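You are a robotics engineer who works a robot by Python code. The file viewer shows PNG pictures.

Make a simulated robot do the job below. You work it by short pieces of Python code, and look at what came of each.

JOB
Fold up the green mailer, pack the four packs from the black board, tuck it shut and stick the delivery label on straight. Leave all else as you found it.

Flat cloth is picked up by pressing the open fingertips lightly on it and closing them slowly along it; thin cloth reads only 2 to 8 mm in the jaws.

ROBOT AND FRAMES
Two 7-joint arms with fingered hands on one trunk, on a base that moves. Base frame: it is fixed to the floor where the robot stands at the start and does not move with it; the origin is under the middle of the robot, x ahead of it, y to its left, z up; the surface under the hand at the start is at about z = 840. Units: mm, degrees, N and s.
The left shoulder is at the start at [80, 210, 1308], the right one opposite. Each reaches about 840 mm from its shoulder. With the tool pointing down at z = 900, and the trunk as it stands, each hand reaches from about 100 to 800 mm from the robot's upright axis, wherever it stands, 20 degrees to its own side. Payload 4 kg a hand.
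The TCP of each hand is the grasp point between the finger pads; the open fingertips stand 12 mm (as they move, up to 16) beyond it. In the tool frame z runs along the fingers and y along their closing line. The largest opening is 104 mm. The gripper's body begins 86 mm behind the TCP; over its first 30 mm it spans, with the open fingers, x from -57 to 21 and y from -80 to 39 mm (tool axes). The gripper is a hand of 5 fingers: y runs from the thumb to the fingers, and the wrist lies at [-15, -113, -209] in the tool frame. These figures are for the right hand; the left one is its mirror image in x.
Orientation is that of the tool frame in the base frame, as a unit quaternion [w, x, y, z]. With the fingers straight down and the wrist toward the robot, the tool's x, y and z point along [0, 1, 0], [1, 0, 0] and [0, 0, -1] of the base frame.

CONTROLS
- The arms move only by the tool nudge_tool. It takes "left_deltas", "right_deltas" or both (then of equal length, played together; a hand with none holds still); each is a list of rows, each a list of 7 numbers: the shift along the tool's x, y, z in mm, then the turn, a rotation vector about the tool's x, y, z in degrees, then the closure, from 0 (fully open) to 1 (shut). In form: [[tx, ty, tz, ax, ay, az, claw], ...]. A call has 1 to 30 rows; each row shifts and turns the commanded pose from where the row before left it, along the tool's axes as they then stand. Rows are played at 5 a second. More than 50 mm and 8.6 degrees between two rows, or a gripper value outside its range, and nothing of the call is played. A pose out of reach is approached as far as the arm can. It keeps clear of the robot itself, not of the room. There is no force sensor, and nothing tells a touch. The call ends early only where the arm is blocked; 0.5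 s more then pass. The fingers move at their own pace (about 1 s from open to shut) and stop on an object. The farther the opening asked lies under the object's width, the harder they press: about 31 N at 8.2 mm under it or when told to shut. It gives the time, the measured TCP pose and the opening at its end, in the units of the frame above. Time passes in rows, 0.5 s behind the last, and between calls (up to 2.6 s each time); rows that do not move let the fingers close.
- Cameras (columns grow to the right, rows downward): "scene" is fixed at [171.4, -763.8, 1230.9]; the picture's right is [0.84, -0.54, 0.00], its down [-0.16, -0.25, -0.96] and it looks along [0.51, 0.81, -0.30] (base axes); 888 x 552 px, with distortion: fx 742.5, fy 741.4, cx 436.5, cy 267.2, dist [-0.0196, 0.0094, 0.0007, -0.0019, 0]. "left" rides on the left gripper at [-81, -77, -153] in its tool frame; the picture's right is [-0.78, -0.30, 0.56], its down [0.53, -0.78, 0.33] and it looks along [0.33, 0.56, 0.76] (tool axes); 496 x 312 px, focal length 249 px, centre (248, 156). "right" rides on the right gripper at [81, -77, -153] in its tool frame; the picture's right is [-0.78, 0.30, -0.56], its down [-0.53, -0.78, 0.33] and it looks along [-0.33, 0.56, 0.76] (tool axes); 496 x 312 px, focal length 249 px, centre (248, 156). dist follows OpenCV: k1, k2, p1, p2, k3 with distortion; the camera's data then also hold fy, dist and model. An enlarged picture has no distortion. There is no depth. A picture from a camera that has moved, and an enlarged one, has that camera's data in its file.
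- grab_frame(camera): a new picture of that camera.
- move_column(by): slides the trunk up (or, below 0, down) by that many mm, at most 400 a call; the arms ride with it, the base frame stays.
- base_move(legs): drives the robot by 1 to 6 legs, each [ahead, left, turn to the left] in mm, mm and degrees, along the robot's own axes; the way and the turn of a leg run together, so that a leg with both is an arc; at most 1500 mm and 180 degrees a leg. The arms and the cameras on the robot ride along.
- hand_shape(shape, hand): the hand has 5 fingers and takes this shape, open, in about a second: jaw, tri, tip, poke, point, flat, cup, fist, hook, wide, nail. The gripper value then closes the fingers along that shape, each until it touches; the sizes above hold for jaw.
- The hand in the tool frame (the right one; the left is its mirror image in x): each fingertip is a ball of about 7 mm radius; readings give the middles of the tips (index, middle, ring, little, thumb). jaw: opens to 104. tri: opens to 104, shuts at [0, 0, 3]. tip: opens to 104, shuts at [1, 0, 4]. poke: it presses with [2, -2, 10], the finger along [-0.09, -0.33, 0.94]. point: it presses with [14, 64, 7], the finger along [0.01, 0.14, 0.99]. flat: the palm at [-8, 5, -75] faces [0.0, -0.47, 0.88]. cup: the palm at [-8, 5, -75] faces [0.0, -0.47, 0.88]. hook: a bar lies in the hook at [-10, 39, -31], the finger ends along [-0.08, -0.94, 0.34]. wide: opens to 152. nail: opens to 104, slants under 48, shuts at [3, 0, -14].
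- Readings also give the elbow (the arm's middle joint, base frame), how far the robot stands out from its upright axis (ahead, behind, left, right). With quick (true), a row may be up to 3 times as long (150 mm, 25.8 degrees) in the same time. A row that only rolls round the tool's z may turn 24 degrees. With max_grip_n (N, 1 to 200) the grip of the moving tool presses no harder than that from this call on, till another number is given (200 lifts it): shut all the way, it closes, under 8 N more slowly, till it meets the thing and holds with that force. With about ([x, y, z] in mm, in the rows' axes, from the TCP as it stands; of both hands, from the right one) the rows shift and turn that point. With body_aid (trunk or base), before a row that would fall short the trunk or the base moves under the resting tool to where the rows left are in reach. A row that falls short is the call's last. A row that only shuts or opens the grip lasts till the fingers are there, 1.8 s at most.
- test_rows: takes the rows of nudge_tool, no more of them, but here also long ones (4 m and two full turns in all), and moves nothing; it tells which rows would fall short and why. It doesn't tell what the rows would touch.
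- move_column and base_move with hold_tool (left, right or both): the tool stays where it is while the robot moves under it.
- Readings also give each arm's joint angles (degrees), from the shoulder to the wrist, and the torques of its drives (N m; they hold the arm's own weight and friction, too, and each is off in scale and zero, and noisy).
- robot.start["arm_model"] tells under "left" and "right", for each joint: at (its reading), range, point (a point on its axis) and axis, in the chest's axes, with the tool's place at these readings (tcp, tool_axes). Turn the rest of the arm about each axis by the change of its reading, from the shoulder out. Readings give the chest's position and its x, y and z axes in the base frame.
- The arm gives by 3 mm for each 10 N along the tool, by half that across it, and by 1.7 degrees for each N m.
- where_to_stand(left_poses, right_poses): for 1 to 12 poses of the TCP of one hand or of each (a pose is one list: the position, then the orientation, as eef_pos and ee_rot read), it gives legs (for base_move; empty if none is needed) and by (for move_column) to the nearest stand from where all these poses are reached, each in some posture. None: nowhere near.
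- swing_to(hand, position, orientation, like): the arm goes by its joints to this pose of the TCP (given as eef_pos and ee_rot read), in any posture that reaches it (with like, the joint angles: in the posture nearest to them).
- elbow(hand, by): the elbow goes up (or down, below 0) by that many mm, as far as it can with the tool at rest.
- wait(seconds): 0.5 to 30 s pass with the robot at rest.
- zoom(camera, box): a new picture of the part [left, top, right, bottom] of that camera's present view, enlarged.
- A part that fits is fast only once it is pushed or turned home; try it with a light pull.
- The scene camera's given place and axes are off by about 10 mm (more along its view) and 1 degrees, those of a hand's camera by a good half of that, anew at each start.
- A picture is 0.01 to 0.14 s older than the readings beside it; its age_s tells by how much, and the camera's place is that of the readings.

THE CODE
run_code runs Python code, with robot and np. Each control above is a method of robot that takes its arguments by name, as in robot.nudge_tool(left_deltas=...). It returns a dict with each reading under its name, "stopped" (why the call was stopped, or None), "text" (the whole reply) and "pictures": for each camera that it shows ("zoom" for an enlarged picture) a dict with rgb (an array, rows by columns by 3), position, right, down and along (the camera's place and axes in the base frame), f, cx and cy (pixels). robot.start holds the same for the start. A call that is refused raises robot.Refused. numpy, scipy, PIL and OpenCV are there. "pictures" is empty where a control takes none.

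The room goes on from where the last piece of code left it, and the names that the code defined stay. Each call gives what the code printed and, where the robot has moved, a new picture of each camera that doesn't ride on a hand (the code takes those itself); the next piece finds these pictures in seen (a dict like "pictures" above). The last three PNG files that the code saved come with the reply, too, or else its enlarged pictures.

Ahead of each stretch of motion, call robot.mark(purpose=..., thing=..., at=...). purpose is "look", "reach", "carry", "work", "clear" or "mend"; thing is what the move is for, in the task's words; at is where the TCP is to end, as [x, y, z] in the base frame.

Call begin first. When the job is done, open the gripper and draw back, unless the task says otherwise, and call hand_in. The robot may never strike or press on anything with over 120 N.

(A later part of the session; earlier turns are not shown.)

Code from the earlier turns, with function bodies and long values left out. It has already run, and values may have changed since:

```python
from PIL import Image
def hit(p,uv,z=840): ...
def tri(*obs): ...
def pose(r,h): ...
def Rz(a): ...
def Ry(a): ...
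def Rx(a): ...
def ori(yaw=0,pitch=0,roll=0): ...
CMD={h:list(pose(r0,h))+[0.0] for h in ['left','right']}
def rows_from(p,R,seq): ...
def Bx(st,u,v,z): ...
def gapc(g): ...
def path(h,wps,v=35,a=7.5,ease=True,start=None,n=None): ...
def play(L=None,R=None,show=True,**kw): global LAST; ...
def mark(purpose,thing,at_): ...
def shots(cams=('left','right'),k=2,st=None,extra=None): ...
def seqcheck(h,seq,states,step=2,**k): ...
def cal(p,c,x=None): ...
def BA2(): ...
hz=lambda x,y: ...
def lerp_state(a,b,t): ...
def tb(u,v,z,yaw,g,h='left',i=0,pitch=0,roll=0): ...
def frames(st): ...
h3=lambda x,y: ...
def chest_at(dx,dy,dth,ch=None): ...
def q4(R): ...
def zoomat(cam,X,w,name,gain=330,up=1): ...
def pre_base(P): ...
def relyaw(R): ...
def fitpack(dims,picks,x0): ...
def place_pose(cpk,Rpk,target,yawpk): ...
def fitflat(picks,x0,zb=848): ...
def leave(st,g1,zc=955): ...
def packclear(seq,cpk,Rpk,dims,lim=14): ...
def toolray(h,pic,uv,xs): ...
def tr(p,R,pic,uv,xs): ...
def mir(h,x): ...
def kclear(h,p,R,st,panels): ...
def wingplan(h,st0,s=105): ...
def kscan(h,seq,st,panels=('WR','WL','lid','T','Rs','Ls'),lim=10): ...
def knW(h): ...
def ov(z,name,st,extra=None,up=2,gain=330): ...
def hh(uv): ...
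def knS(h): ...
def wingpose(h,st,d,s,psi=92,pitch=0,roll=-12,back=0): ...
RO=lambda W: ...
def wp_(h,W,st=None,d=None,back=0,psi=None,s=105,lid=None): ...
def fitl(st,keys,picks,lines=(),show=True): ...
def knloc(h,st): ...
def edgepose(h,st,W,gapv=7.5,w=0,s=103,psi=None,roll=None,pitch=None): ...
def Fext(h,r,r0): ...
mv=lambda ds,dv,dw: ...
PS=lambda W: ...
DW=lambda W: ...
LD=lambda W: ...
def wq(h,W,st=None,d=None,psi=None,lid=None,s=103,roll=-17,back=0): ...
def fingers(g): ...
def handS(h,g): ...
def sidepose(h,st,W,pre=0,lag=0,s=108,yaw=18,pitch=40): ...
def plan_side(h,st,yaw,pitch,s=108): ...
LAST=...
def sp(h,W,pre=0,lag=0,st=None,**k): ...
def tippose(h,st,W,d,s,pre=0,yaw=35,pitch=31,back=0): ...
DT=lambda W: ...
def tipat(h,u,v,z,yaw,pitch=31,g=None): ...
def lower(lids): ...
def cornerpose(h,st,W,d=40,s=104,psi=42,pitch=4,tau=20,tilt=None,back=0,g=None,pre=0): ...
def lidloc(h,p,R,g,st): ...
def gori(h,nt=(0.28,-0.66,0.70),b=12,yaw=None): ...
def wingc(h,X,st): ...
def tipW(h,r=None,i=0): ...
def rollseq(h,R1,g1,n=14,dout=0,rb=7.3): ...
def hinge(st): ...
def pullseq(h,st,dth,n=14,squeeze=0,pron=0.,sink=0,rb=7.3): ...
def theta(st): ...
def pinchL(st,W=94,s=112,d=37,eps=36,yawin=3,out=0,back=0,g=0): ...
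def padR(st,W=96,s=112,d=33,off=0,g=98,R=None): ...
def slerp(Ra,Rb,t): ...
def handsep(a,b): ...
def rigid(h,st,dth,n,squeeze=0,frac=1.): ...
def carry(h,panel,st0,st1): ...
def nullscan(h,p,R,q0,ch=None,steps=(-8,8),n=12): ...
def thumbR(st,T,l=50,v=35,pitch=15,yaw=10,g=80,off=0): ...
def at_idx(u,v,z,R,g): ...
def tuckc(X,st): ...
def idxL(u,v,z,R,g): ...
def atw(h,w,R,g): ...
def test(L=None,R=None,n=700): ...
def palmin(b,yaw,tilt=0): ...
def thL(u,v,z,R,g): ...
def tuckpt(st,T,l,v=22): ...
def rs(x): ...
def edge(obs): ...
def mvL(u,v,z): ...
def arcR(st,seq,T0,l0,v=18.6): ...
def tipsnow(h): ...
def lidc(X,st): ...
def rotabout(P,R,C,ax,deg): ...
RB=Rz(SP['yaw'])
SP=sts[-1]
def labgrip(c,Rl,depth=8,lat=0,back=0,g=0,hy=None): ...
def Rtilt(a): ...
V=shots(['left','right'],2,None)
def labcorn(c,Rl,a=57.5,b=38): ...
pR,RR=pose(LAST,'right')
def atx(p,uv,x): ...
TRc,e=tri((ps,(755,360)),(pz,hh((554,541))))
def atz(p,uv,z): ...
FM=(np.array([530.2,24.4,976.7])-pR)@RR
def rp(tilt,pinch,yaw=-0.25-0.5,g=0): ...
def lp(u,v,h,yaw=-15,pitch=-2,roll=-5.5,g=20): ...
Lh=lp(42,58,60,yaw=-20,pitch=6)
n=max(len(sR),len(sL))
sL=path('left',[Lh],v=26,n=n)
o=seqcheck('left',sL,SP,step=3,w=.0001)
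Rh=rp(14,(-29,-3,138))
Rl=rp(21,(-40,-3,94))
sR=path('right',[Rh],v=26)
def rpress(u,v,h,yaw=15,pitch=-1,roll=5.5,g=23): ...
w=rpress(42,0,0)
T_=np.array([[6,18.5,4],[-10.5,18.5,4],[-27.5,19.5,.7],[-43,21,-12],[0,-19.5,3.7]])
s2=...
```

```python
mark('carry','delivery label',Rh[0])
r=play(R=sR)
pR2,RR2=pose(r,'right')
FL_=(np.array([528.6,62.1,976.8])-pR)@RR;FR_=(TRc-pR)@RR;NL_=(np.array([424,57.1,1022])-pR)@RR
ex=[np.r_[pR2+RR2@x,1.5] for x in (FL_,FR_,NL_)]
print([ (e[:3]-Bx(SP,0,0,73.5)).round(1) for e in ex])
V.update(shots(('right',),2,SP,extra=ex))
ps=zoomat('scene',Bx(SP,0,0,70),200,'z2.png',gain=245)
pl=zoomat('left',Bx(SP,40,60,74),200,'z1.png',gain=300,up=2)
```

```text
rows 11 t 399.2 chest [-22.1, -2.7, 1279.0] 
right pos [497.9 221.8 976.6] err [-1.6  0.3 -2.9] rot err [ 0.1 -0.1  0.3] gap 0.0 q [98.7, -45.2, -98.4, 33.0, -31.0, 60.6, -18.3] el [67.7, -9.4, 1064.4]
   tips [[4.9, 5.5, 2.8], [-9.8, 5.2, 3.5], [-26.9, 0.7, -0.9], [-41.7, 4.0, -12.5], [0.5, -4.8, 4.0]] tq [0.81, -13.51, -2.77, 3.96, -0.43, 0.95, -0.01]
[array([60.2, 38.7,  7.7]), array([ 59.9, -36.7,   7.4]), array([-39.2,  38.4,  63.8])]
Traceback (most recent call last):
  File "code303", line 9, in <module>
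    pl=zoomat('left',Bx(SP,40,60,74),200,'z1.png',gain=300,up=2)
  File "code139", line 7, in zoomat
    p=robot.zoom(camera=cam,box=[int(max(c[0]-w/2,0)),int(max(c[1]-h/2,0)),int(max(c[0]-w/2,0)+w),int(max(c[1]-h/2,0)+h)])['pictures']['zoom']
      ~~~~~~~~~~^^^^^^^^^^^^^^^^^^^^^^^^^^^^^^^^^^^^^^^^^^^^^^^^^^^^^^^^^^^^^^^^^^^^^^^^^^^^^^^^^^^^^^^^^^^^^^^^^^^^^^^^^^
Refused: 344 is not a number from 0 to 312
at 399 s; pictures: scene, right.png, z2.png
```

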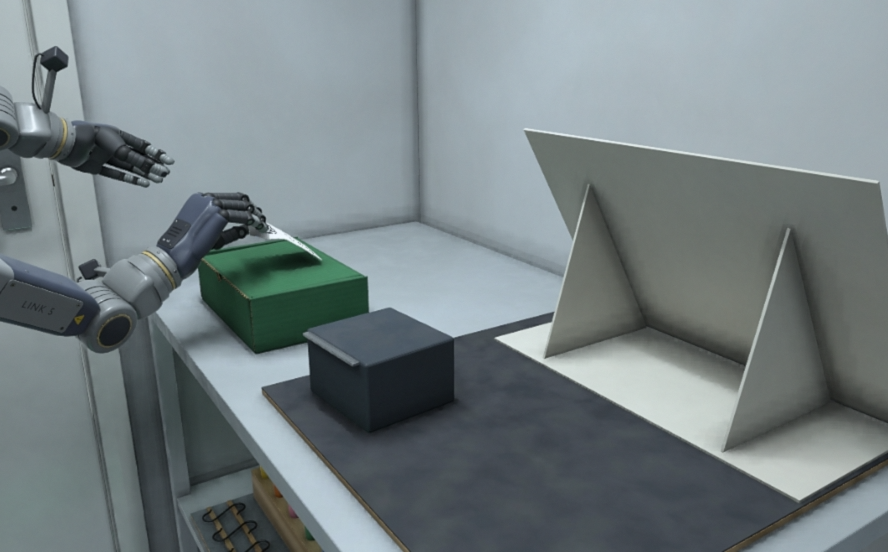

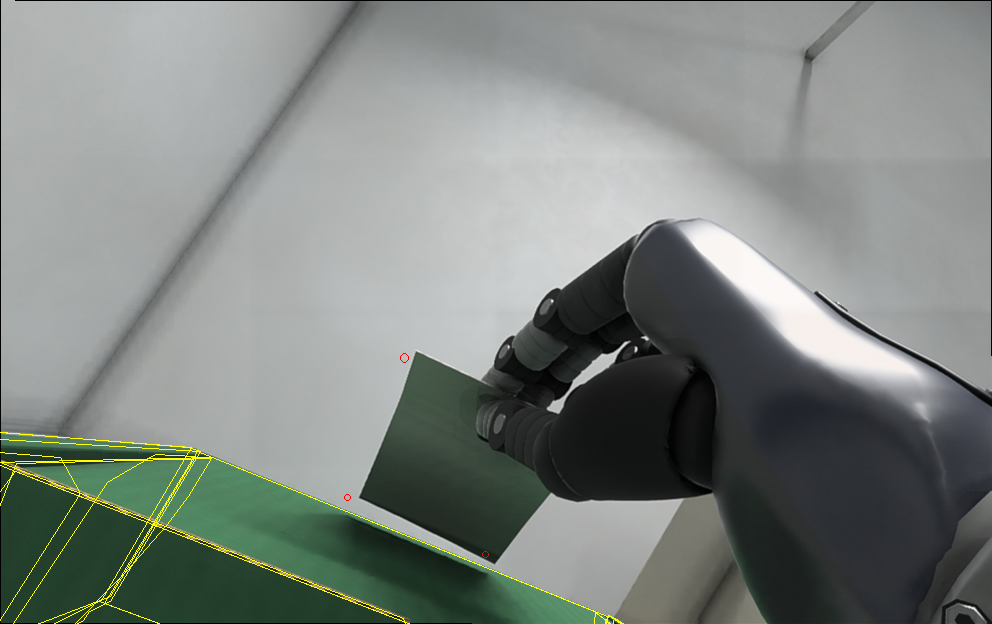

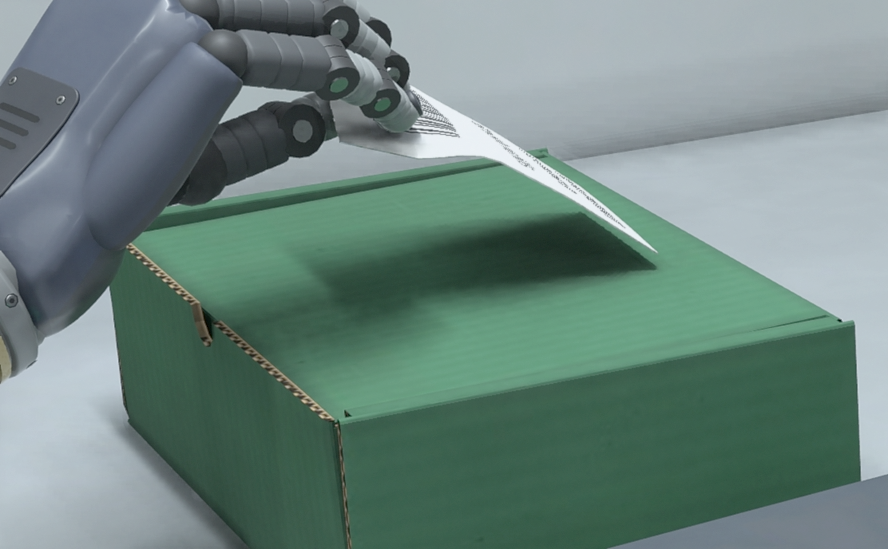

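```python
def zbox(cam,box,name,gain=300,up=2):
    p=robot.zoom(camera=cam,box=box)['pictures']['zoom']
    I=Image.fromarray(np.clip((p['rgb']/255.)**0.7*gain,0,255).astype('uint8'))
    if up!=1:I=I.resize((int(I.width*up),int(I.height*up)),Image.LANCZOS)
    I.save(name);return cal(p,cam[0].upper())
pz=zbox('right',[130,165,330,291],'z1.png',290)
pz2=zbox('right',[0,150,250,307],'z2.png',330)
pl=zbox('left',[200,186,400,312],'z3.png',280)
```

```text
at 399 s; pictures: z1.png, z2.png, z3.png
```

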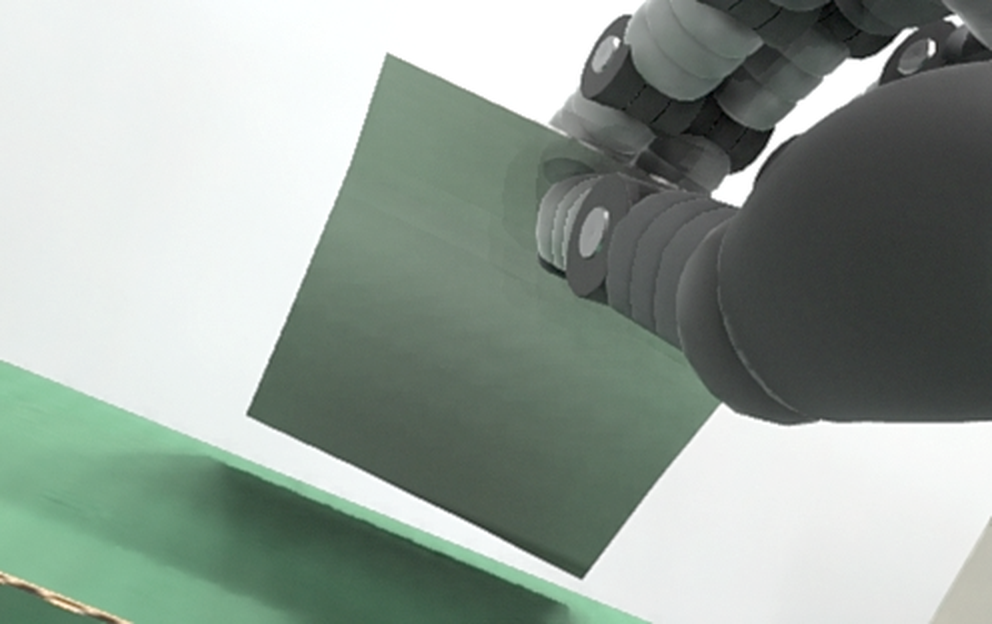

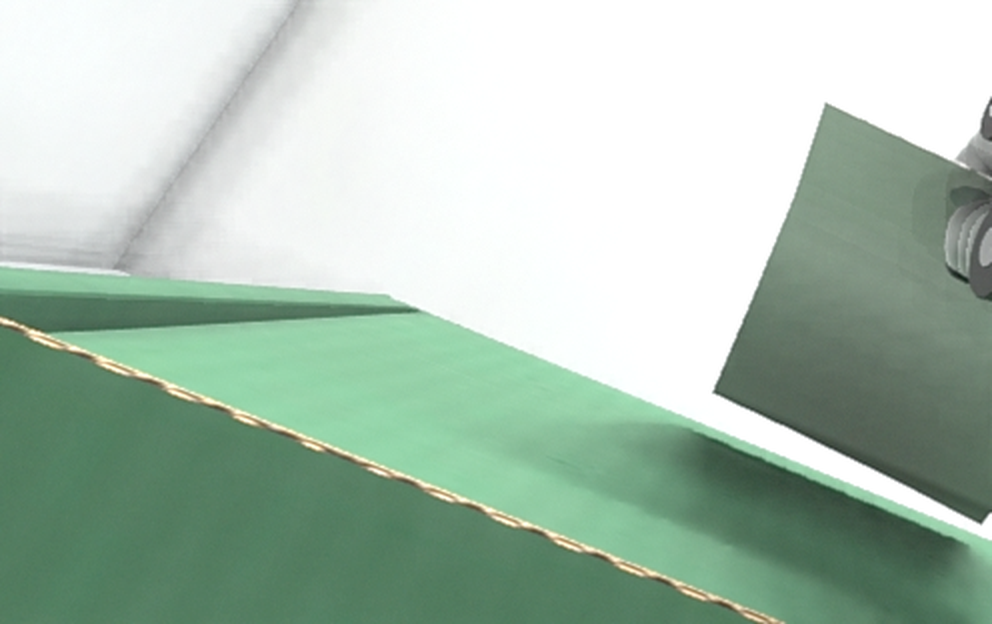

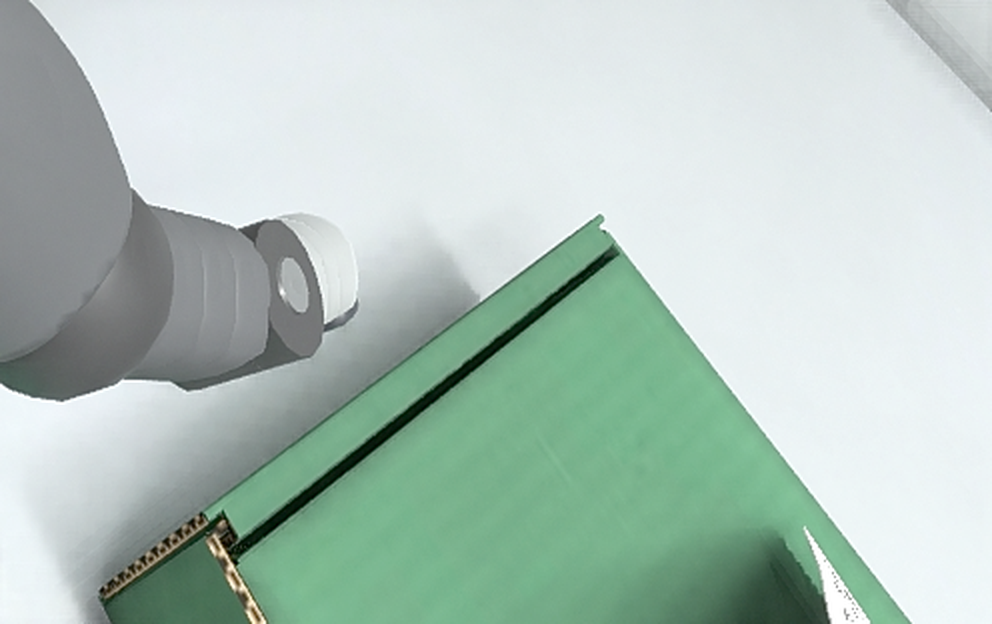

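```python
FRw,e1=tri((ps,(658,254)),(pz,hh((583,579))))
FLw,e2=tri((pl,hh((805,527))),(pz,hh((247,414))))
print(FRw.round(1),e1,FLw.round(1),e2,np.linalg.norm(FRw-FLw).round(1))
for x in (486,490):
    n_=atx(pz,hh((387,53)),x);print('nl',n_.round(1),'heading',np.degrees(np.arctan2(FLw[1]-n_[1],FLw[0]-n_[0])).round(1))
def hd(a,b): return np.degrees(np.arctan2(b[1]-a[1],b[0]-a[0])).round(2)
z=915.5
print('box: left cam, left wall',hd(hit(pl,hh((207,513)),z),hit(pl,hh((600,215)),z)),'back edge',hd(hit(pl,hh((910,622)),z),hit(pl,hh((625,255)),z))-90)
print('scene right wall',hd(hit(ps,(343,423),z),hit(ps,(853,322),z)),'front',hd(hit(ps,(337,421),z),hit(ps,(130,244),z))-90)
print('right cam left wall top',hd(hit(pz2,hh((0,290)),z),hit(pz2,hh((420,310)),z)),hit(pz2,hh((420,310)),z).round(1),hit(pz2,hh((0,290)),z).round(1))
print(pz['position'],[ (pR2+RR2@x).round(1) for x in (FL_,FR_,NL_)])
print('lid height via shadow corner',tri((ps,(657,268)),(pz,hh((568,607)))))
```

```text
[584.2 182.5 920.6] [np.float64(0.1), np.float64(0.1)] [585.2 257.5 925.5] [np.float64(0.4), np.float64(0.4)] 75.2
nl [486.  260.2 981.7] heading -1.5
nl [490.  260.3 982.6] heading -1.7
box: left cam, left wall -0.25 back edge -0.23999999999999488
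scene right wall 0.55 front -0.23999999999999488
right cam left wall top -0.55 [609.3 336.3 915.5] [457.7 337.8 915.5]
[315.06976716 255.57374258 944.07231983] [array([588.7, 263.2, 922.7]), array([588.4, 187.7, 922.4]), array([489.3, 262.8, 978.8])]
lid height via shadow corner (array([584.0576159 , 183.69771073, 915.2195722 ]), [np.float64(0.5), np.float64(0.5)])
at 399 s; pictures: none, as the robot has not moved
```

```python
def rq(tilt,pinch,dy=2.0,ro=-3.0,g=0):
    R=Rz(-0.75+dy)@Rx(ro)@Ry(tilt)@ori(18,90,0);return Bx(SP,*pinch),R,gapc(g)
w=rq(14,(-27,0.5,133.5))
mark('carry','delivery label',w[0])
r=play(R=path('right',[w],v=4,a=2))
ps=zoomat('scene',Bx(SP,0,0,70),200,'z2.png',gain=245)
pz=zbox('right',[130,165,330,291],'z1.png',290)
pl=zbox('left',[200,186,400,312],'z3.png',280)
```

```text
rows 2 t 400.3 chest [-22.0, -2.7, 1279.0] 
right pos [500.3 224.1 974.3] err [-1.2 -0.9 -0.7] rot err [ 0.2 -0.2  0.1] gap 0.0 q [99.0, -44.4, -99.7, 34.0, -32.8, 58.1, -18.0] el [68.7, -13.3, 1063.8]
   tips [[4.9, 5.5, 2.8], [-9.8, 5.2, 3.5], [-26.9, 0.7, -0.9], [-41.7, 4.0, -12.5], [0.5, -4.8, 4.0]] tq [0.79, -13.05, -2.69, 3.84, -0.34, 1.08, -0.05]
at 400 s; pictures: scene, z2.png, z1.png, z3.png
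```

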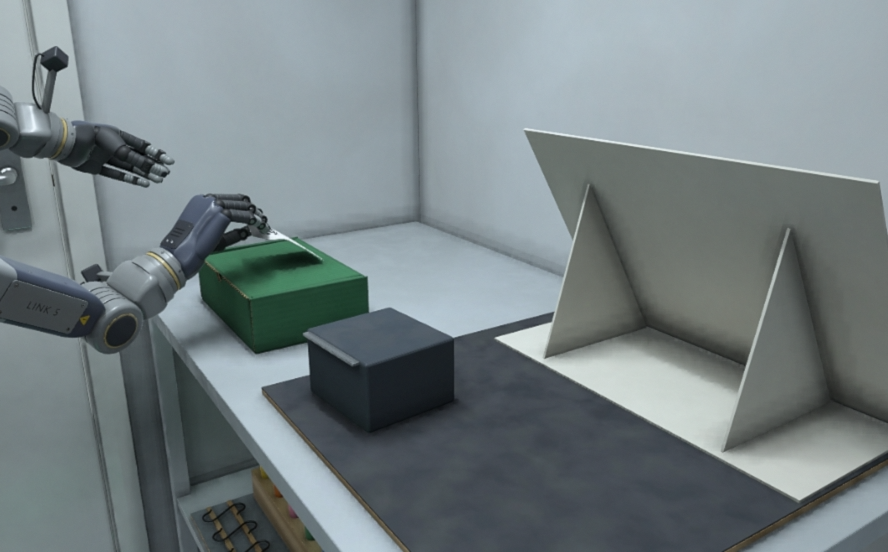

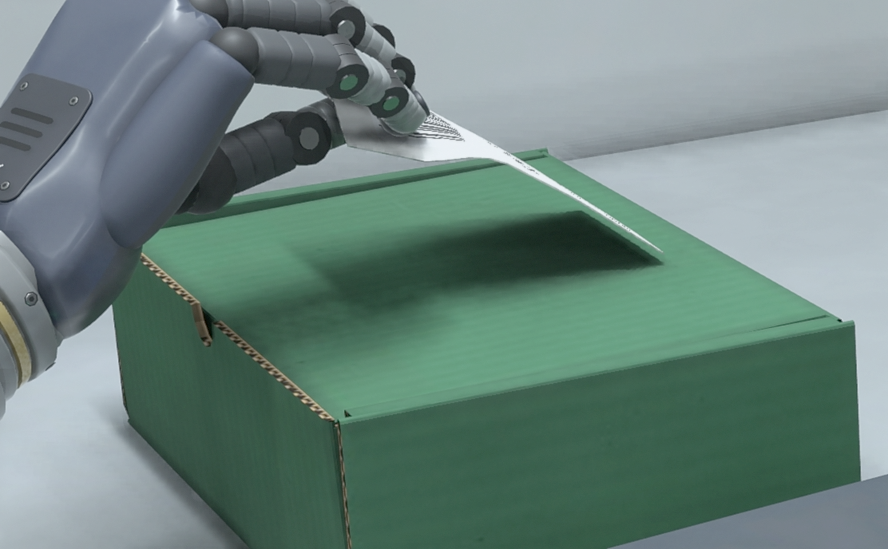

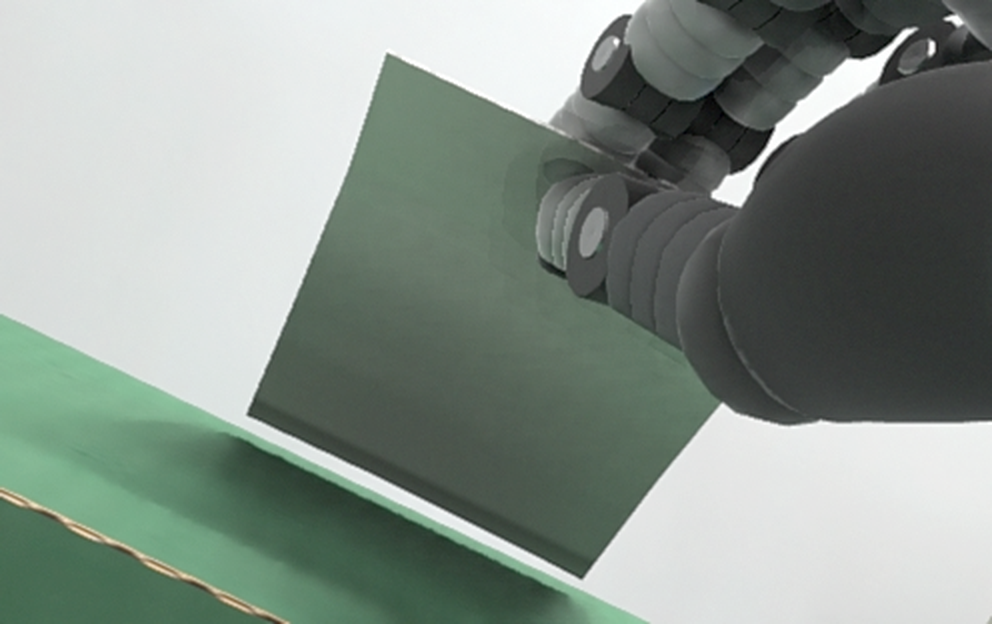

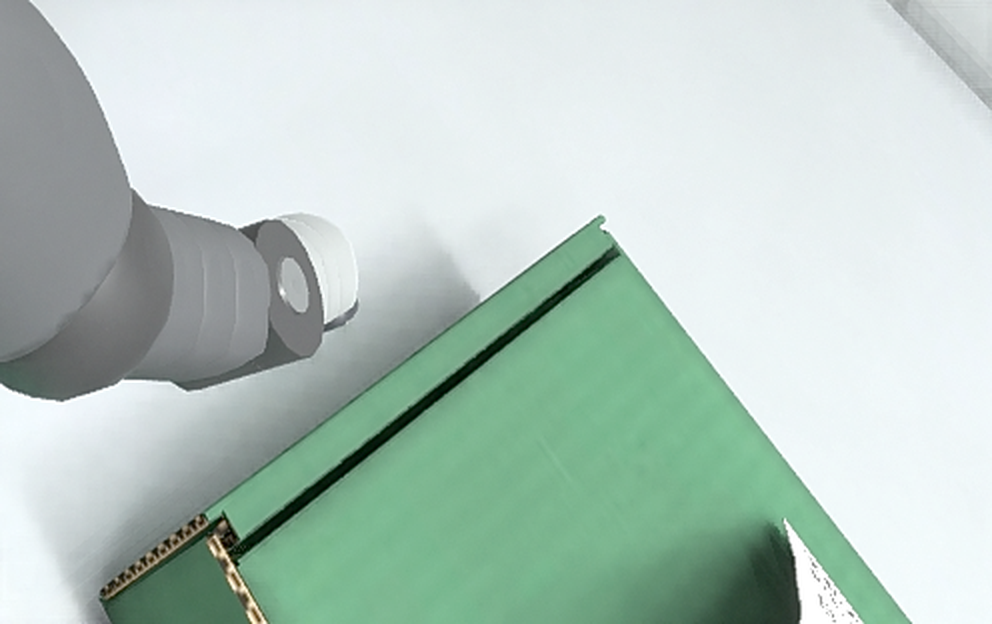

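```python
FRw,e1=tri((ps,(663,251)),(pz,hh((583,579))))
FLw,e2=tri((pl,hh((785,519))),(pz,hh((247,414))))
print(FRw.round(1),e1,FLw.round(1),e2,np.linalg.norm(FRw-FLw).round(1),hd(FRw,FLw)-90)
n_=atx(pz,hh((387,53)),490);print('nl',n_.round(1),hd(n_,FLw))
print('left cam far edge',hd(hit(pl,hh((860,622)),FLw[2]-.2),hit(pl,hh((785,519)),FLw[2]))-90)
print('shadow',hd(hit(ps,(665,264),915),hit(ps,(583,211),915))-90,'back edge',hd(hit(ps,(838,318),915),hit(ps,(548,155),915))-90)
ps3=zoomat('scene',Bx(SP,45,0,75),80,'z2.png',gain=260)
```

```text
[587.7 186.5 919.6] [np.float64(0.6), np.float64(0.6)] [586.1 261.2 920.3] [np.float64(0.9), np.float64(0.9)] 74.8 1.2199999999999989
nl [490.  264.4 976.7] -1.91
left cam far edge -1.9399999999999977
shadow -2.030000000000001 back edge -0.25
at 400 s; pictures: z2.png
```

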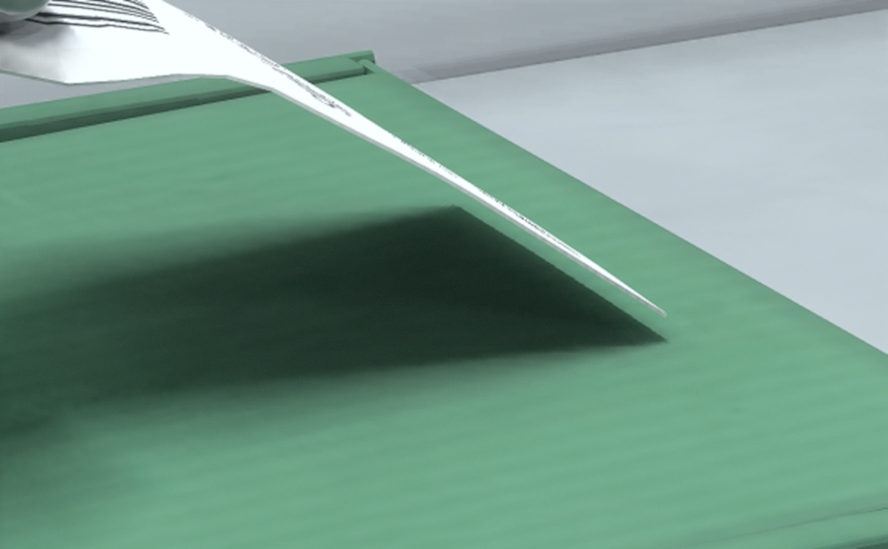

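```python
tq0=LAST['right_joint torques']
wps=[rq(14,(-27,-1.5,131),dy=3.6)+(3,),rq(14.5,(-27.5,-1.5,128),dy=3.6)+(4,),rq(16,(-34.5,-1.7,119),dy=3.6),rq(18,(-39,-1.8,109),dy=3.6),rq(20,(-41.3,-1.8,99),dy=3.6),rq(21,(-42,-1.8,94),dy=3.6)]
s=path('right',wps,v=6,a=2)
mark('carry','delivery label onto the lid',wps[-1][0])
r=play(R=s);print(Fext('right',r,tq0).round(1))
ps=zoomat('scene',Bx(SP,0,0,70),200,'z2.png',gain=245)
pz=zbox('right',[130,165,330,291],'z1.png',330)
pl=zbox('left',[200,186,400,312],'z3.png',280)
```

```text
rows 11 t 402.8 chest [-22.2, -2.8, 1279.0] 
right pos [483.8 221.8 933.3] err [-2.7 -1.  -2.2] rot err [ 0.2 -0.1  0.2] gap 0.0 q [94.8, -42.6, -96.3, 36.3, -30.7, 52.9, -16.1] el [52.6, -16.2, 1059.9]
   tips [[4.9, 5.5, 2.8], [-9.8, 5.2, 3.5], [-26.9, 0.7, -0.9], [-41.7, 4.0, -12.5], [0.5, -4.8, 4.0]] tq [1.11, -12.47, -3.01, 3.95, -0.36, 1.0, -0.02]
[0.1 0.5 0.3]
at 403 s; pictures: scene, z2.png, z1.png, z3.png
```

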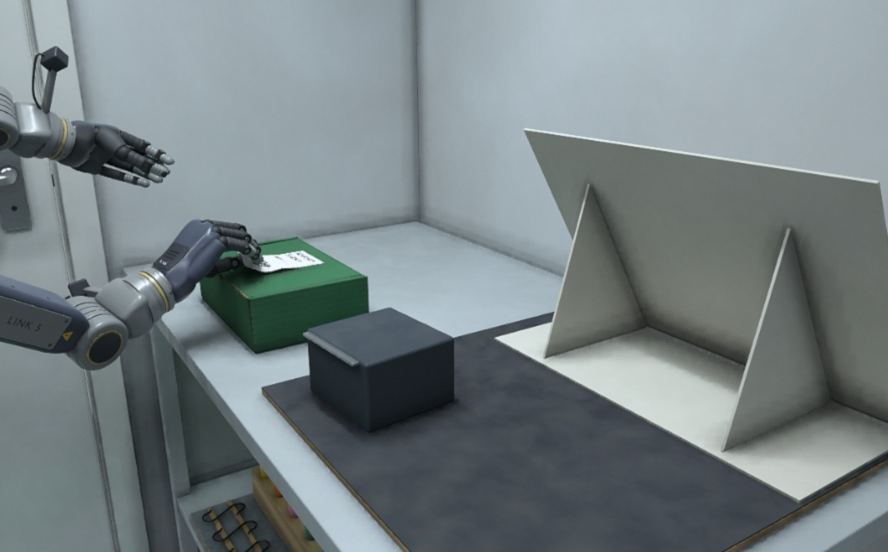

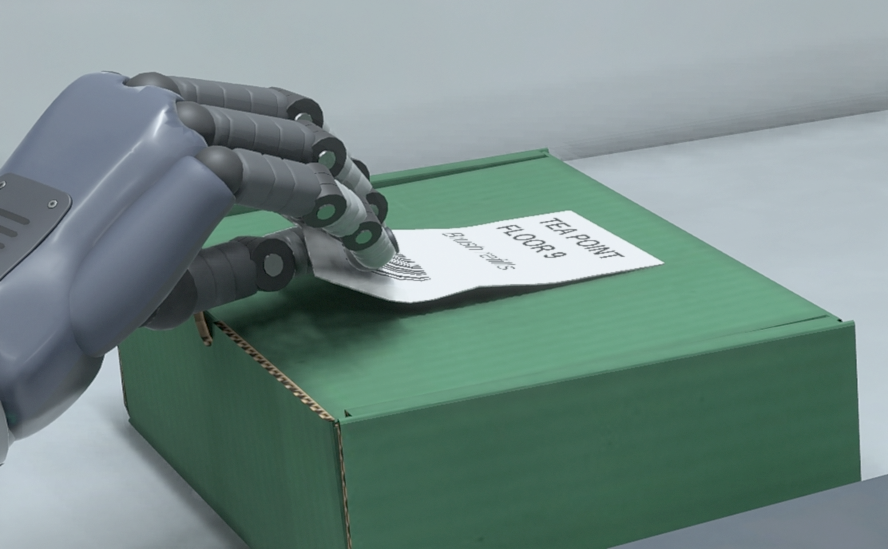

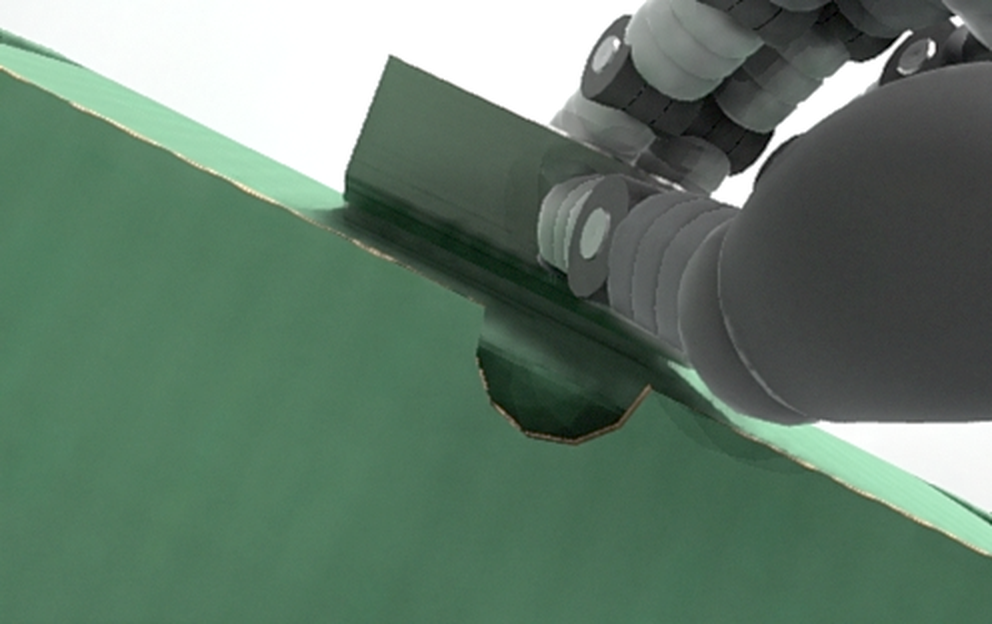

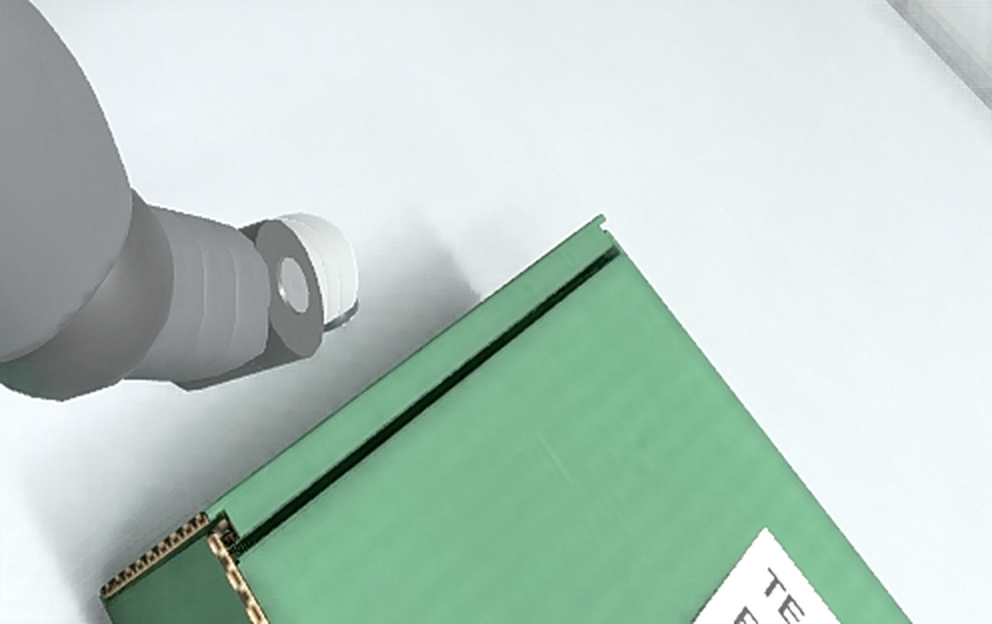

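```python
z=915.5
a,b=hit(ps,(663,263),z),hit(ps,(572,211),z);print(a.round(1),b.round(1),np.linalg.norm(a-b).round(1),hd(a,b)-90)
print('scene right edge',hd(hit(ps,(535,285),z),a))
c=hit(pl,hh((766,528)),z);print(c.round(1),'left cam: left edge',hd(hit(pl,hh((693,622)),z),c),'far edge',hd(hit(pl,hh((840,622)),z),c)-90)
ps3=zoomat('scene',Bx(SP,0,0,80),110,'z2.png',gain=260)
```

```text
[588.3 188.5 915.5] [587.9 263.3 915.5] 74.8 0.3299999999999983
scene right edge -1.06
[583.7 260.8 915.5] left cam: left edge 0.03 far edge 1.769999999999996
at 403 s; pictures: z2.png
```

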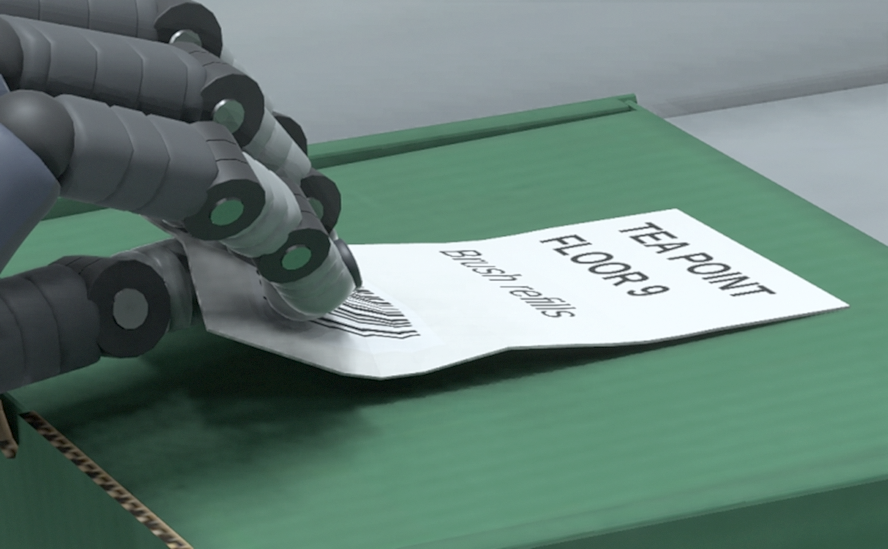

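```python
p,R,_=CMD['right']
TH=p+R@np.array([0.3,-5.5,3.7])
def rt(tilt,d,g):
    R=rq(tilt,(0,0,0),dy=3.6)[1];return TH+RB@np.array(d,float)-R@np.array([0.3,-(g/2+7.9),3.3]),R,gapc(g)
s=[rt(21,(0,0,0.5),4),rt(22,(0,0,1),10),rt(24,(-1,0,1),16),rt(27,(-4,0,.5),22),rt(30,(-8,0,0),22)]
print(np.array(rows_from(p,R,s)).round(2))
mark('clear','let go of the delivery label',s[-1][0])
r=play(R=s);print(Fext('right',r,tq0).round(1));print(tipW('right',i=4).round(1))
ps3=zoomat('scene',Bx(SP,0,0,80),110,'z2.png',gain=260)
pz=zbox('right',[130,165,330,291],'z1.png',330)
pl=zbox('left',[200,186,400,312],'z3.png',280)
```

```text
[[ 0.03  4.87  0.22 -0.   -0.    0.    0.96]
 [-0.04  3.52  0.04  0.95  0.    0.31  0.9 ]
 [ 0.17  2.73 -0.34  1.9  -0.    0.62  0.85]
 [ 0.66  1.47 -1.41  2.85 -0.    0.93  0.79]
 [ 0.95 -2.11 -2.15  2.85 -0.    0.93  0.79]]
rows 5 t 404.3 chest [-22.0, -2.7, 1279.0] 
right pos [485.7 223.3 946.1] err [-0.8 -0.7 -0.9] rot err [-0.2 -0.2  0.1] gap 29.3 q [86.4, -45.8, -91.0, 49.9, -28.1, 36.6, -16.5] el [22.4, -5.9, 1072.2]
   tips [[6.3, 18.1, 4.3], [-9.7, 17.5, 4.2], [-27.9, 18.6, 0.3], [-41.1, 21.2, -11.5], [-0.5, -26.1, 2.1]] tq [0.99, -12.58, -3.68, 3.7, -0.35, 1.25, -0.08]
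[-0.3 -0.3 -0.1]
[474.7 221.6 922.4]
at 405 s; pictures: scene, z2.png, z1.png, z3.png
```

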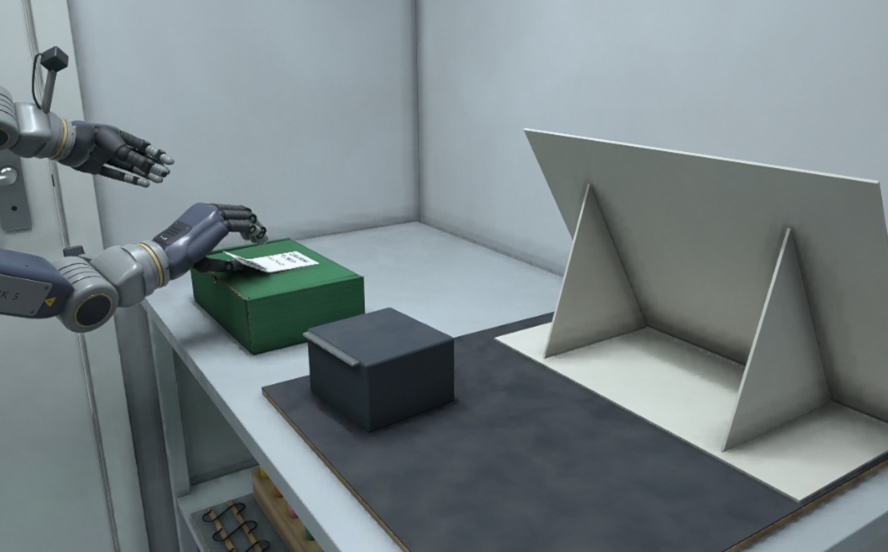

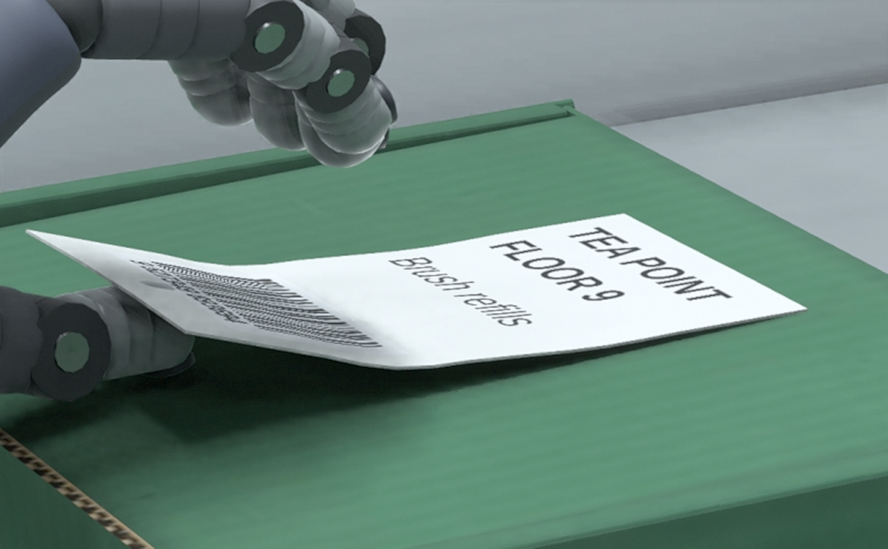

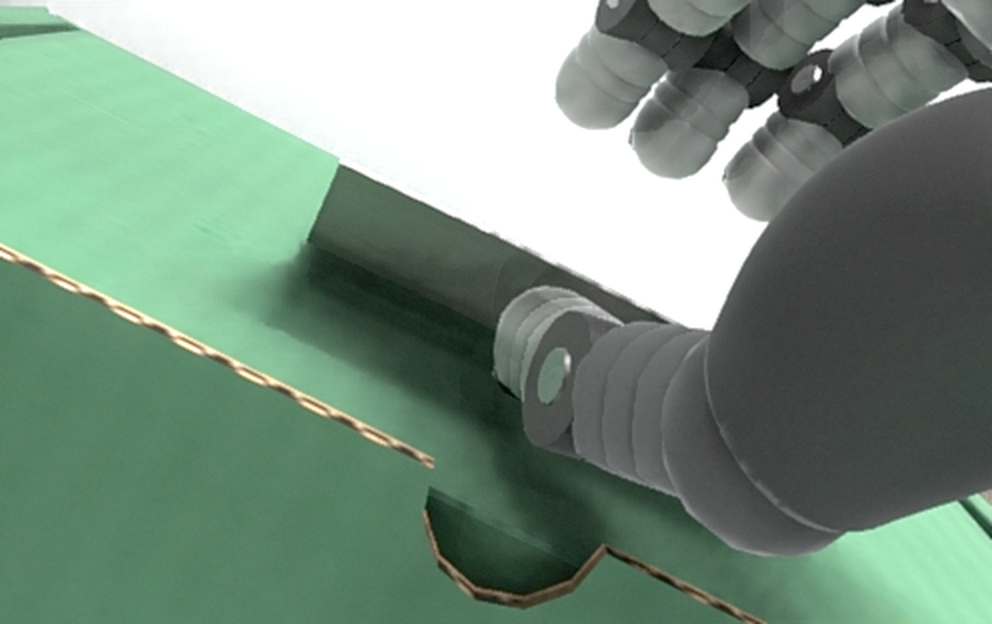

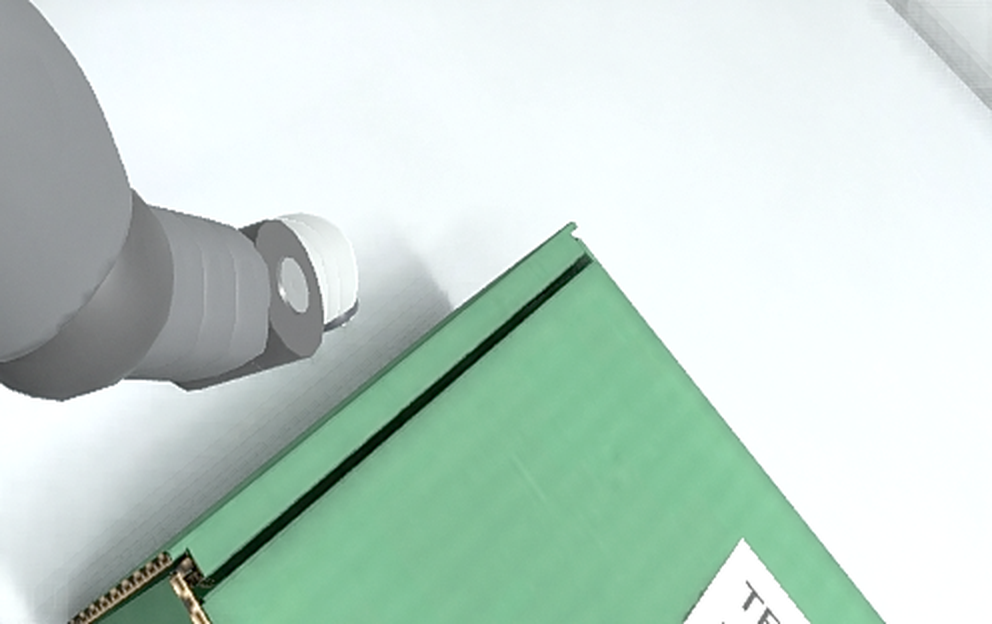

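```python
print(tipsnow('right'))
ps=zoomat('scene',Bx(SP,0,0,70),200,'z2.png',gain=245)
z=915.5
print('box: left cam, left wall',hd(hit(pl,hh((170,552)),z),hit(pl,hh((573,223)),z)),'back edge',hd(hit(pl,hh((885,622)),z),hit(pl,hh((598,263)),z))-90, hit(pl,hh((573,223)),z).round(1))
c=hit(pl,hh((744,538)),z);print(c.round(1),'left cam: left edge',hd(hit(pl,hh((683,622)),z),c),'far edge',hd(hit(pl,hh((810,622)),z),c)-90)
print('before: box corner',hit(pl,hh((600,215)),z).round(1),'label corner',hit(pl,hh((766,528)),z).round(1))
a,b=hit(ps3,(806,309),z),hit(ps3,(626,213),z);print(a.round(1),b.round(1),hd(a,b)-90)
```

```text
(array([[495., 232., 960.],
       [500., 217., 959.],
       [503., 199., 959.],
       [499., 182., 966.],
       [477., 223., 925.]]), array([[  6.,  16.,   3.],
       [-10.,  17.,   3.],
       [-27.,  17.,  -1.],
       [-42.,  20., -13.],
       [ -0., -24.,   3.]]))
box: left cam, left wall 1.34 back edge 1.6899999999999977 [596.5 348.7 915.5]
[575.  263.3 915.5] left cam: left edge 1.53 far edge 2.2099999999999937
before: box corner [607.9 345.9 915.5] label corner [583.7 260.7 915.5]
[581.5 190.6 915.5] [578.9 267.  915.5] 2.010000000000005
at 405 s; pictures: scene, z2.png
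```

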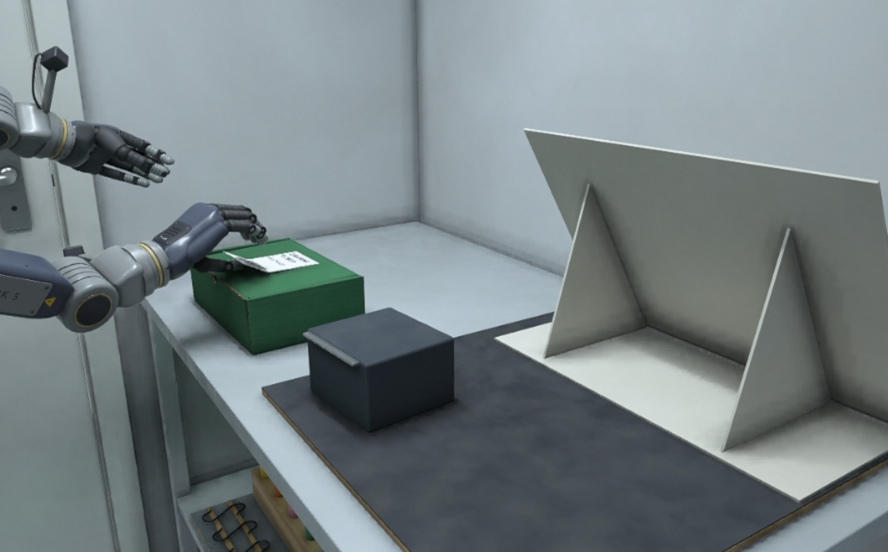

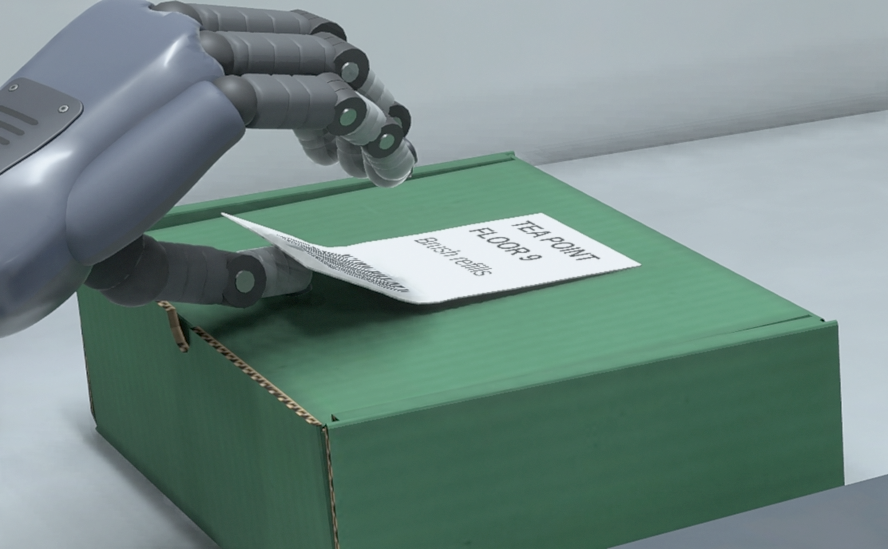

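```python
SP=dict(SP,x=520.6,y=225.0,yaw=1.6);RB=Rz(SP['yaw'])
p,R,cl=CMD['right'];TH=p+R@np.array([0,-24,3.])
def rt(tilt,d):
    R=rq(tilt,(0,0,0),dy=3.6)[1];return TH+RB@np.array(d,float)-R@np.array([0,-24,3.]),R,cl
s=[rt(30.5,(0,0,2.5)),rt(32,(-2,0,4)),rt(34,(-6,0,4.5)),rt(36,(-11,0,4.5))]
mark('clear','slide the thumb from under the delivery label',s[-1][0])
r=play(R=s);print(Fext('right',r,tq0).round(1));print(tipW('right',i=4).round(1))
ps3=zoomat('scene',Bx(dict(SP,x=528.5,y=224.42,yaw=-.25),0,0,80),110,'z2.png',gain=260)
pz=zbox('right',[130,165,330,291],'z1.png',330)
pl=zbox('left',[200,186,400,312],'z3.png',280)
```

```text
rows 4 t 406.0 chest [-22.0, -2.6, 1279.0] 
right pos [475.8 222.7 948.9] err [-2.  -1.  -1.5] rot err [-0.  -0.4  0.3] gap 22.0 q [81.7, -48.8, -87.0, 56.9, -26.9, 27.9, -17.9] el [3.5, 2.5, 1083.4]
   tips [[6.3, 18.1, 4.3], [-9.7, 17.5, 4.2], [-27.9, 18.6, 0.3], [-41.1, 21.2, -11.5], [1.3, -18.5, 2.3]] tq [1.17, -12.81, -4.03, 3.64, -0.27, 1.24, -0.09]
[-2.3 -1.8 -0.2]
[466.4 223.3 932.7]
at 406 s; pictures: scene, z2.png, z1.png, z3.png
```

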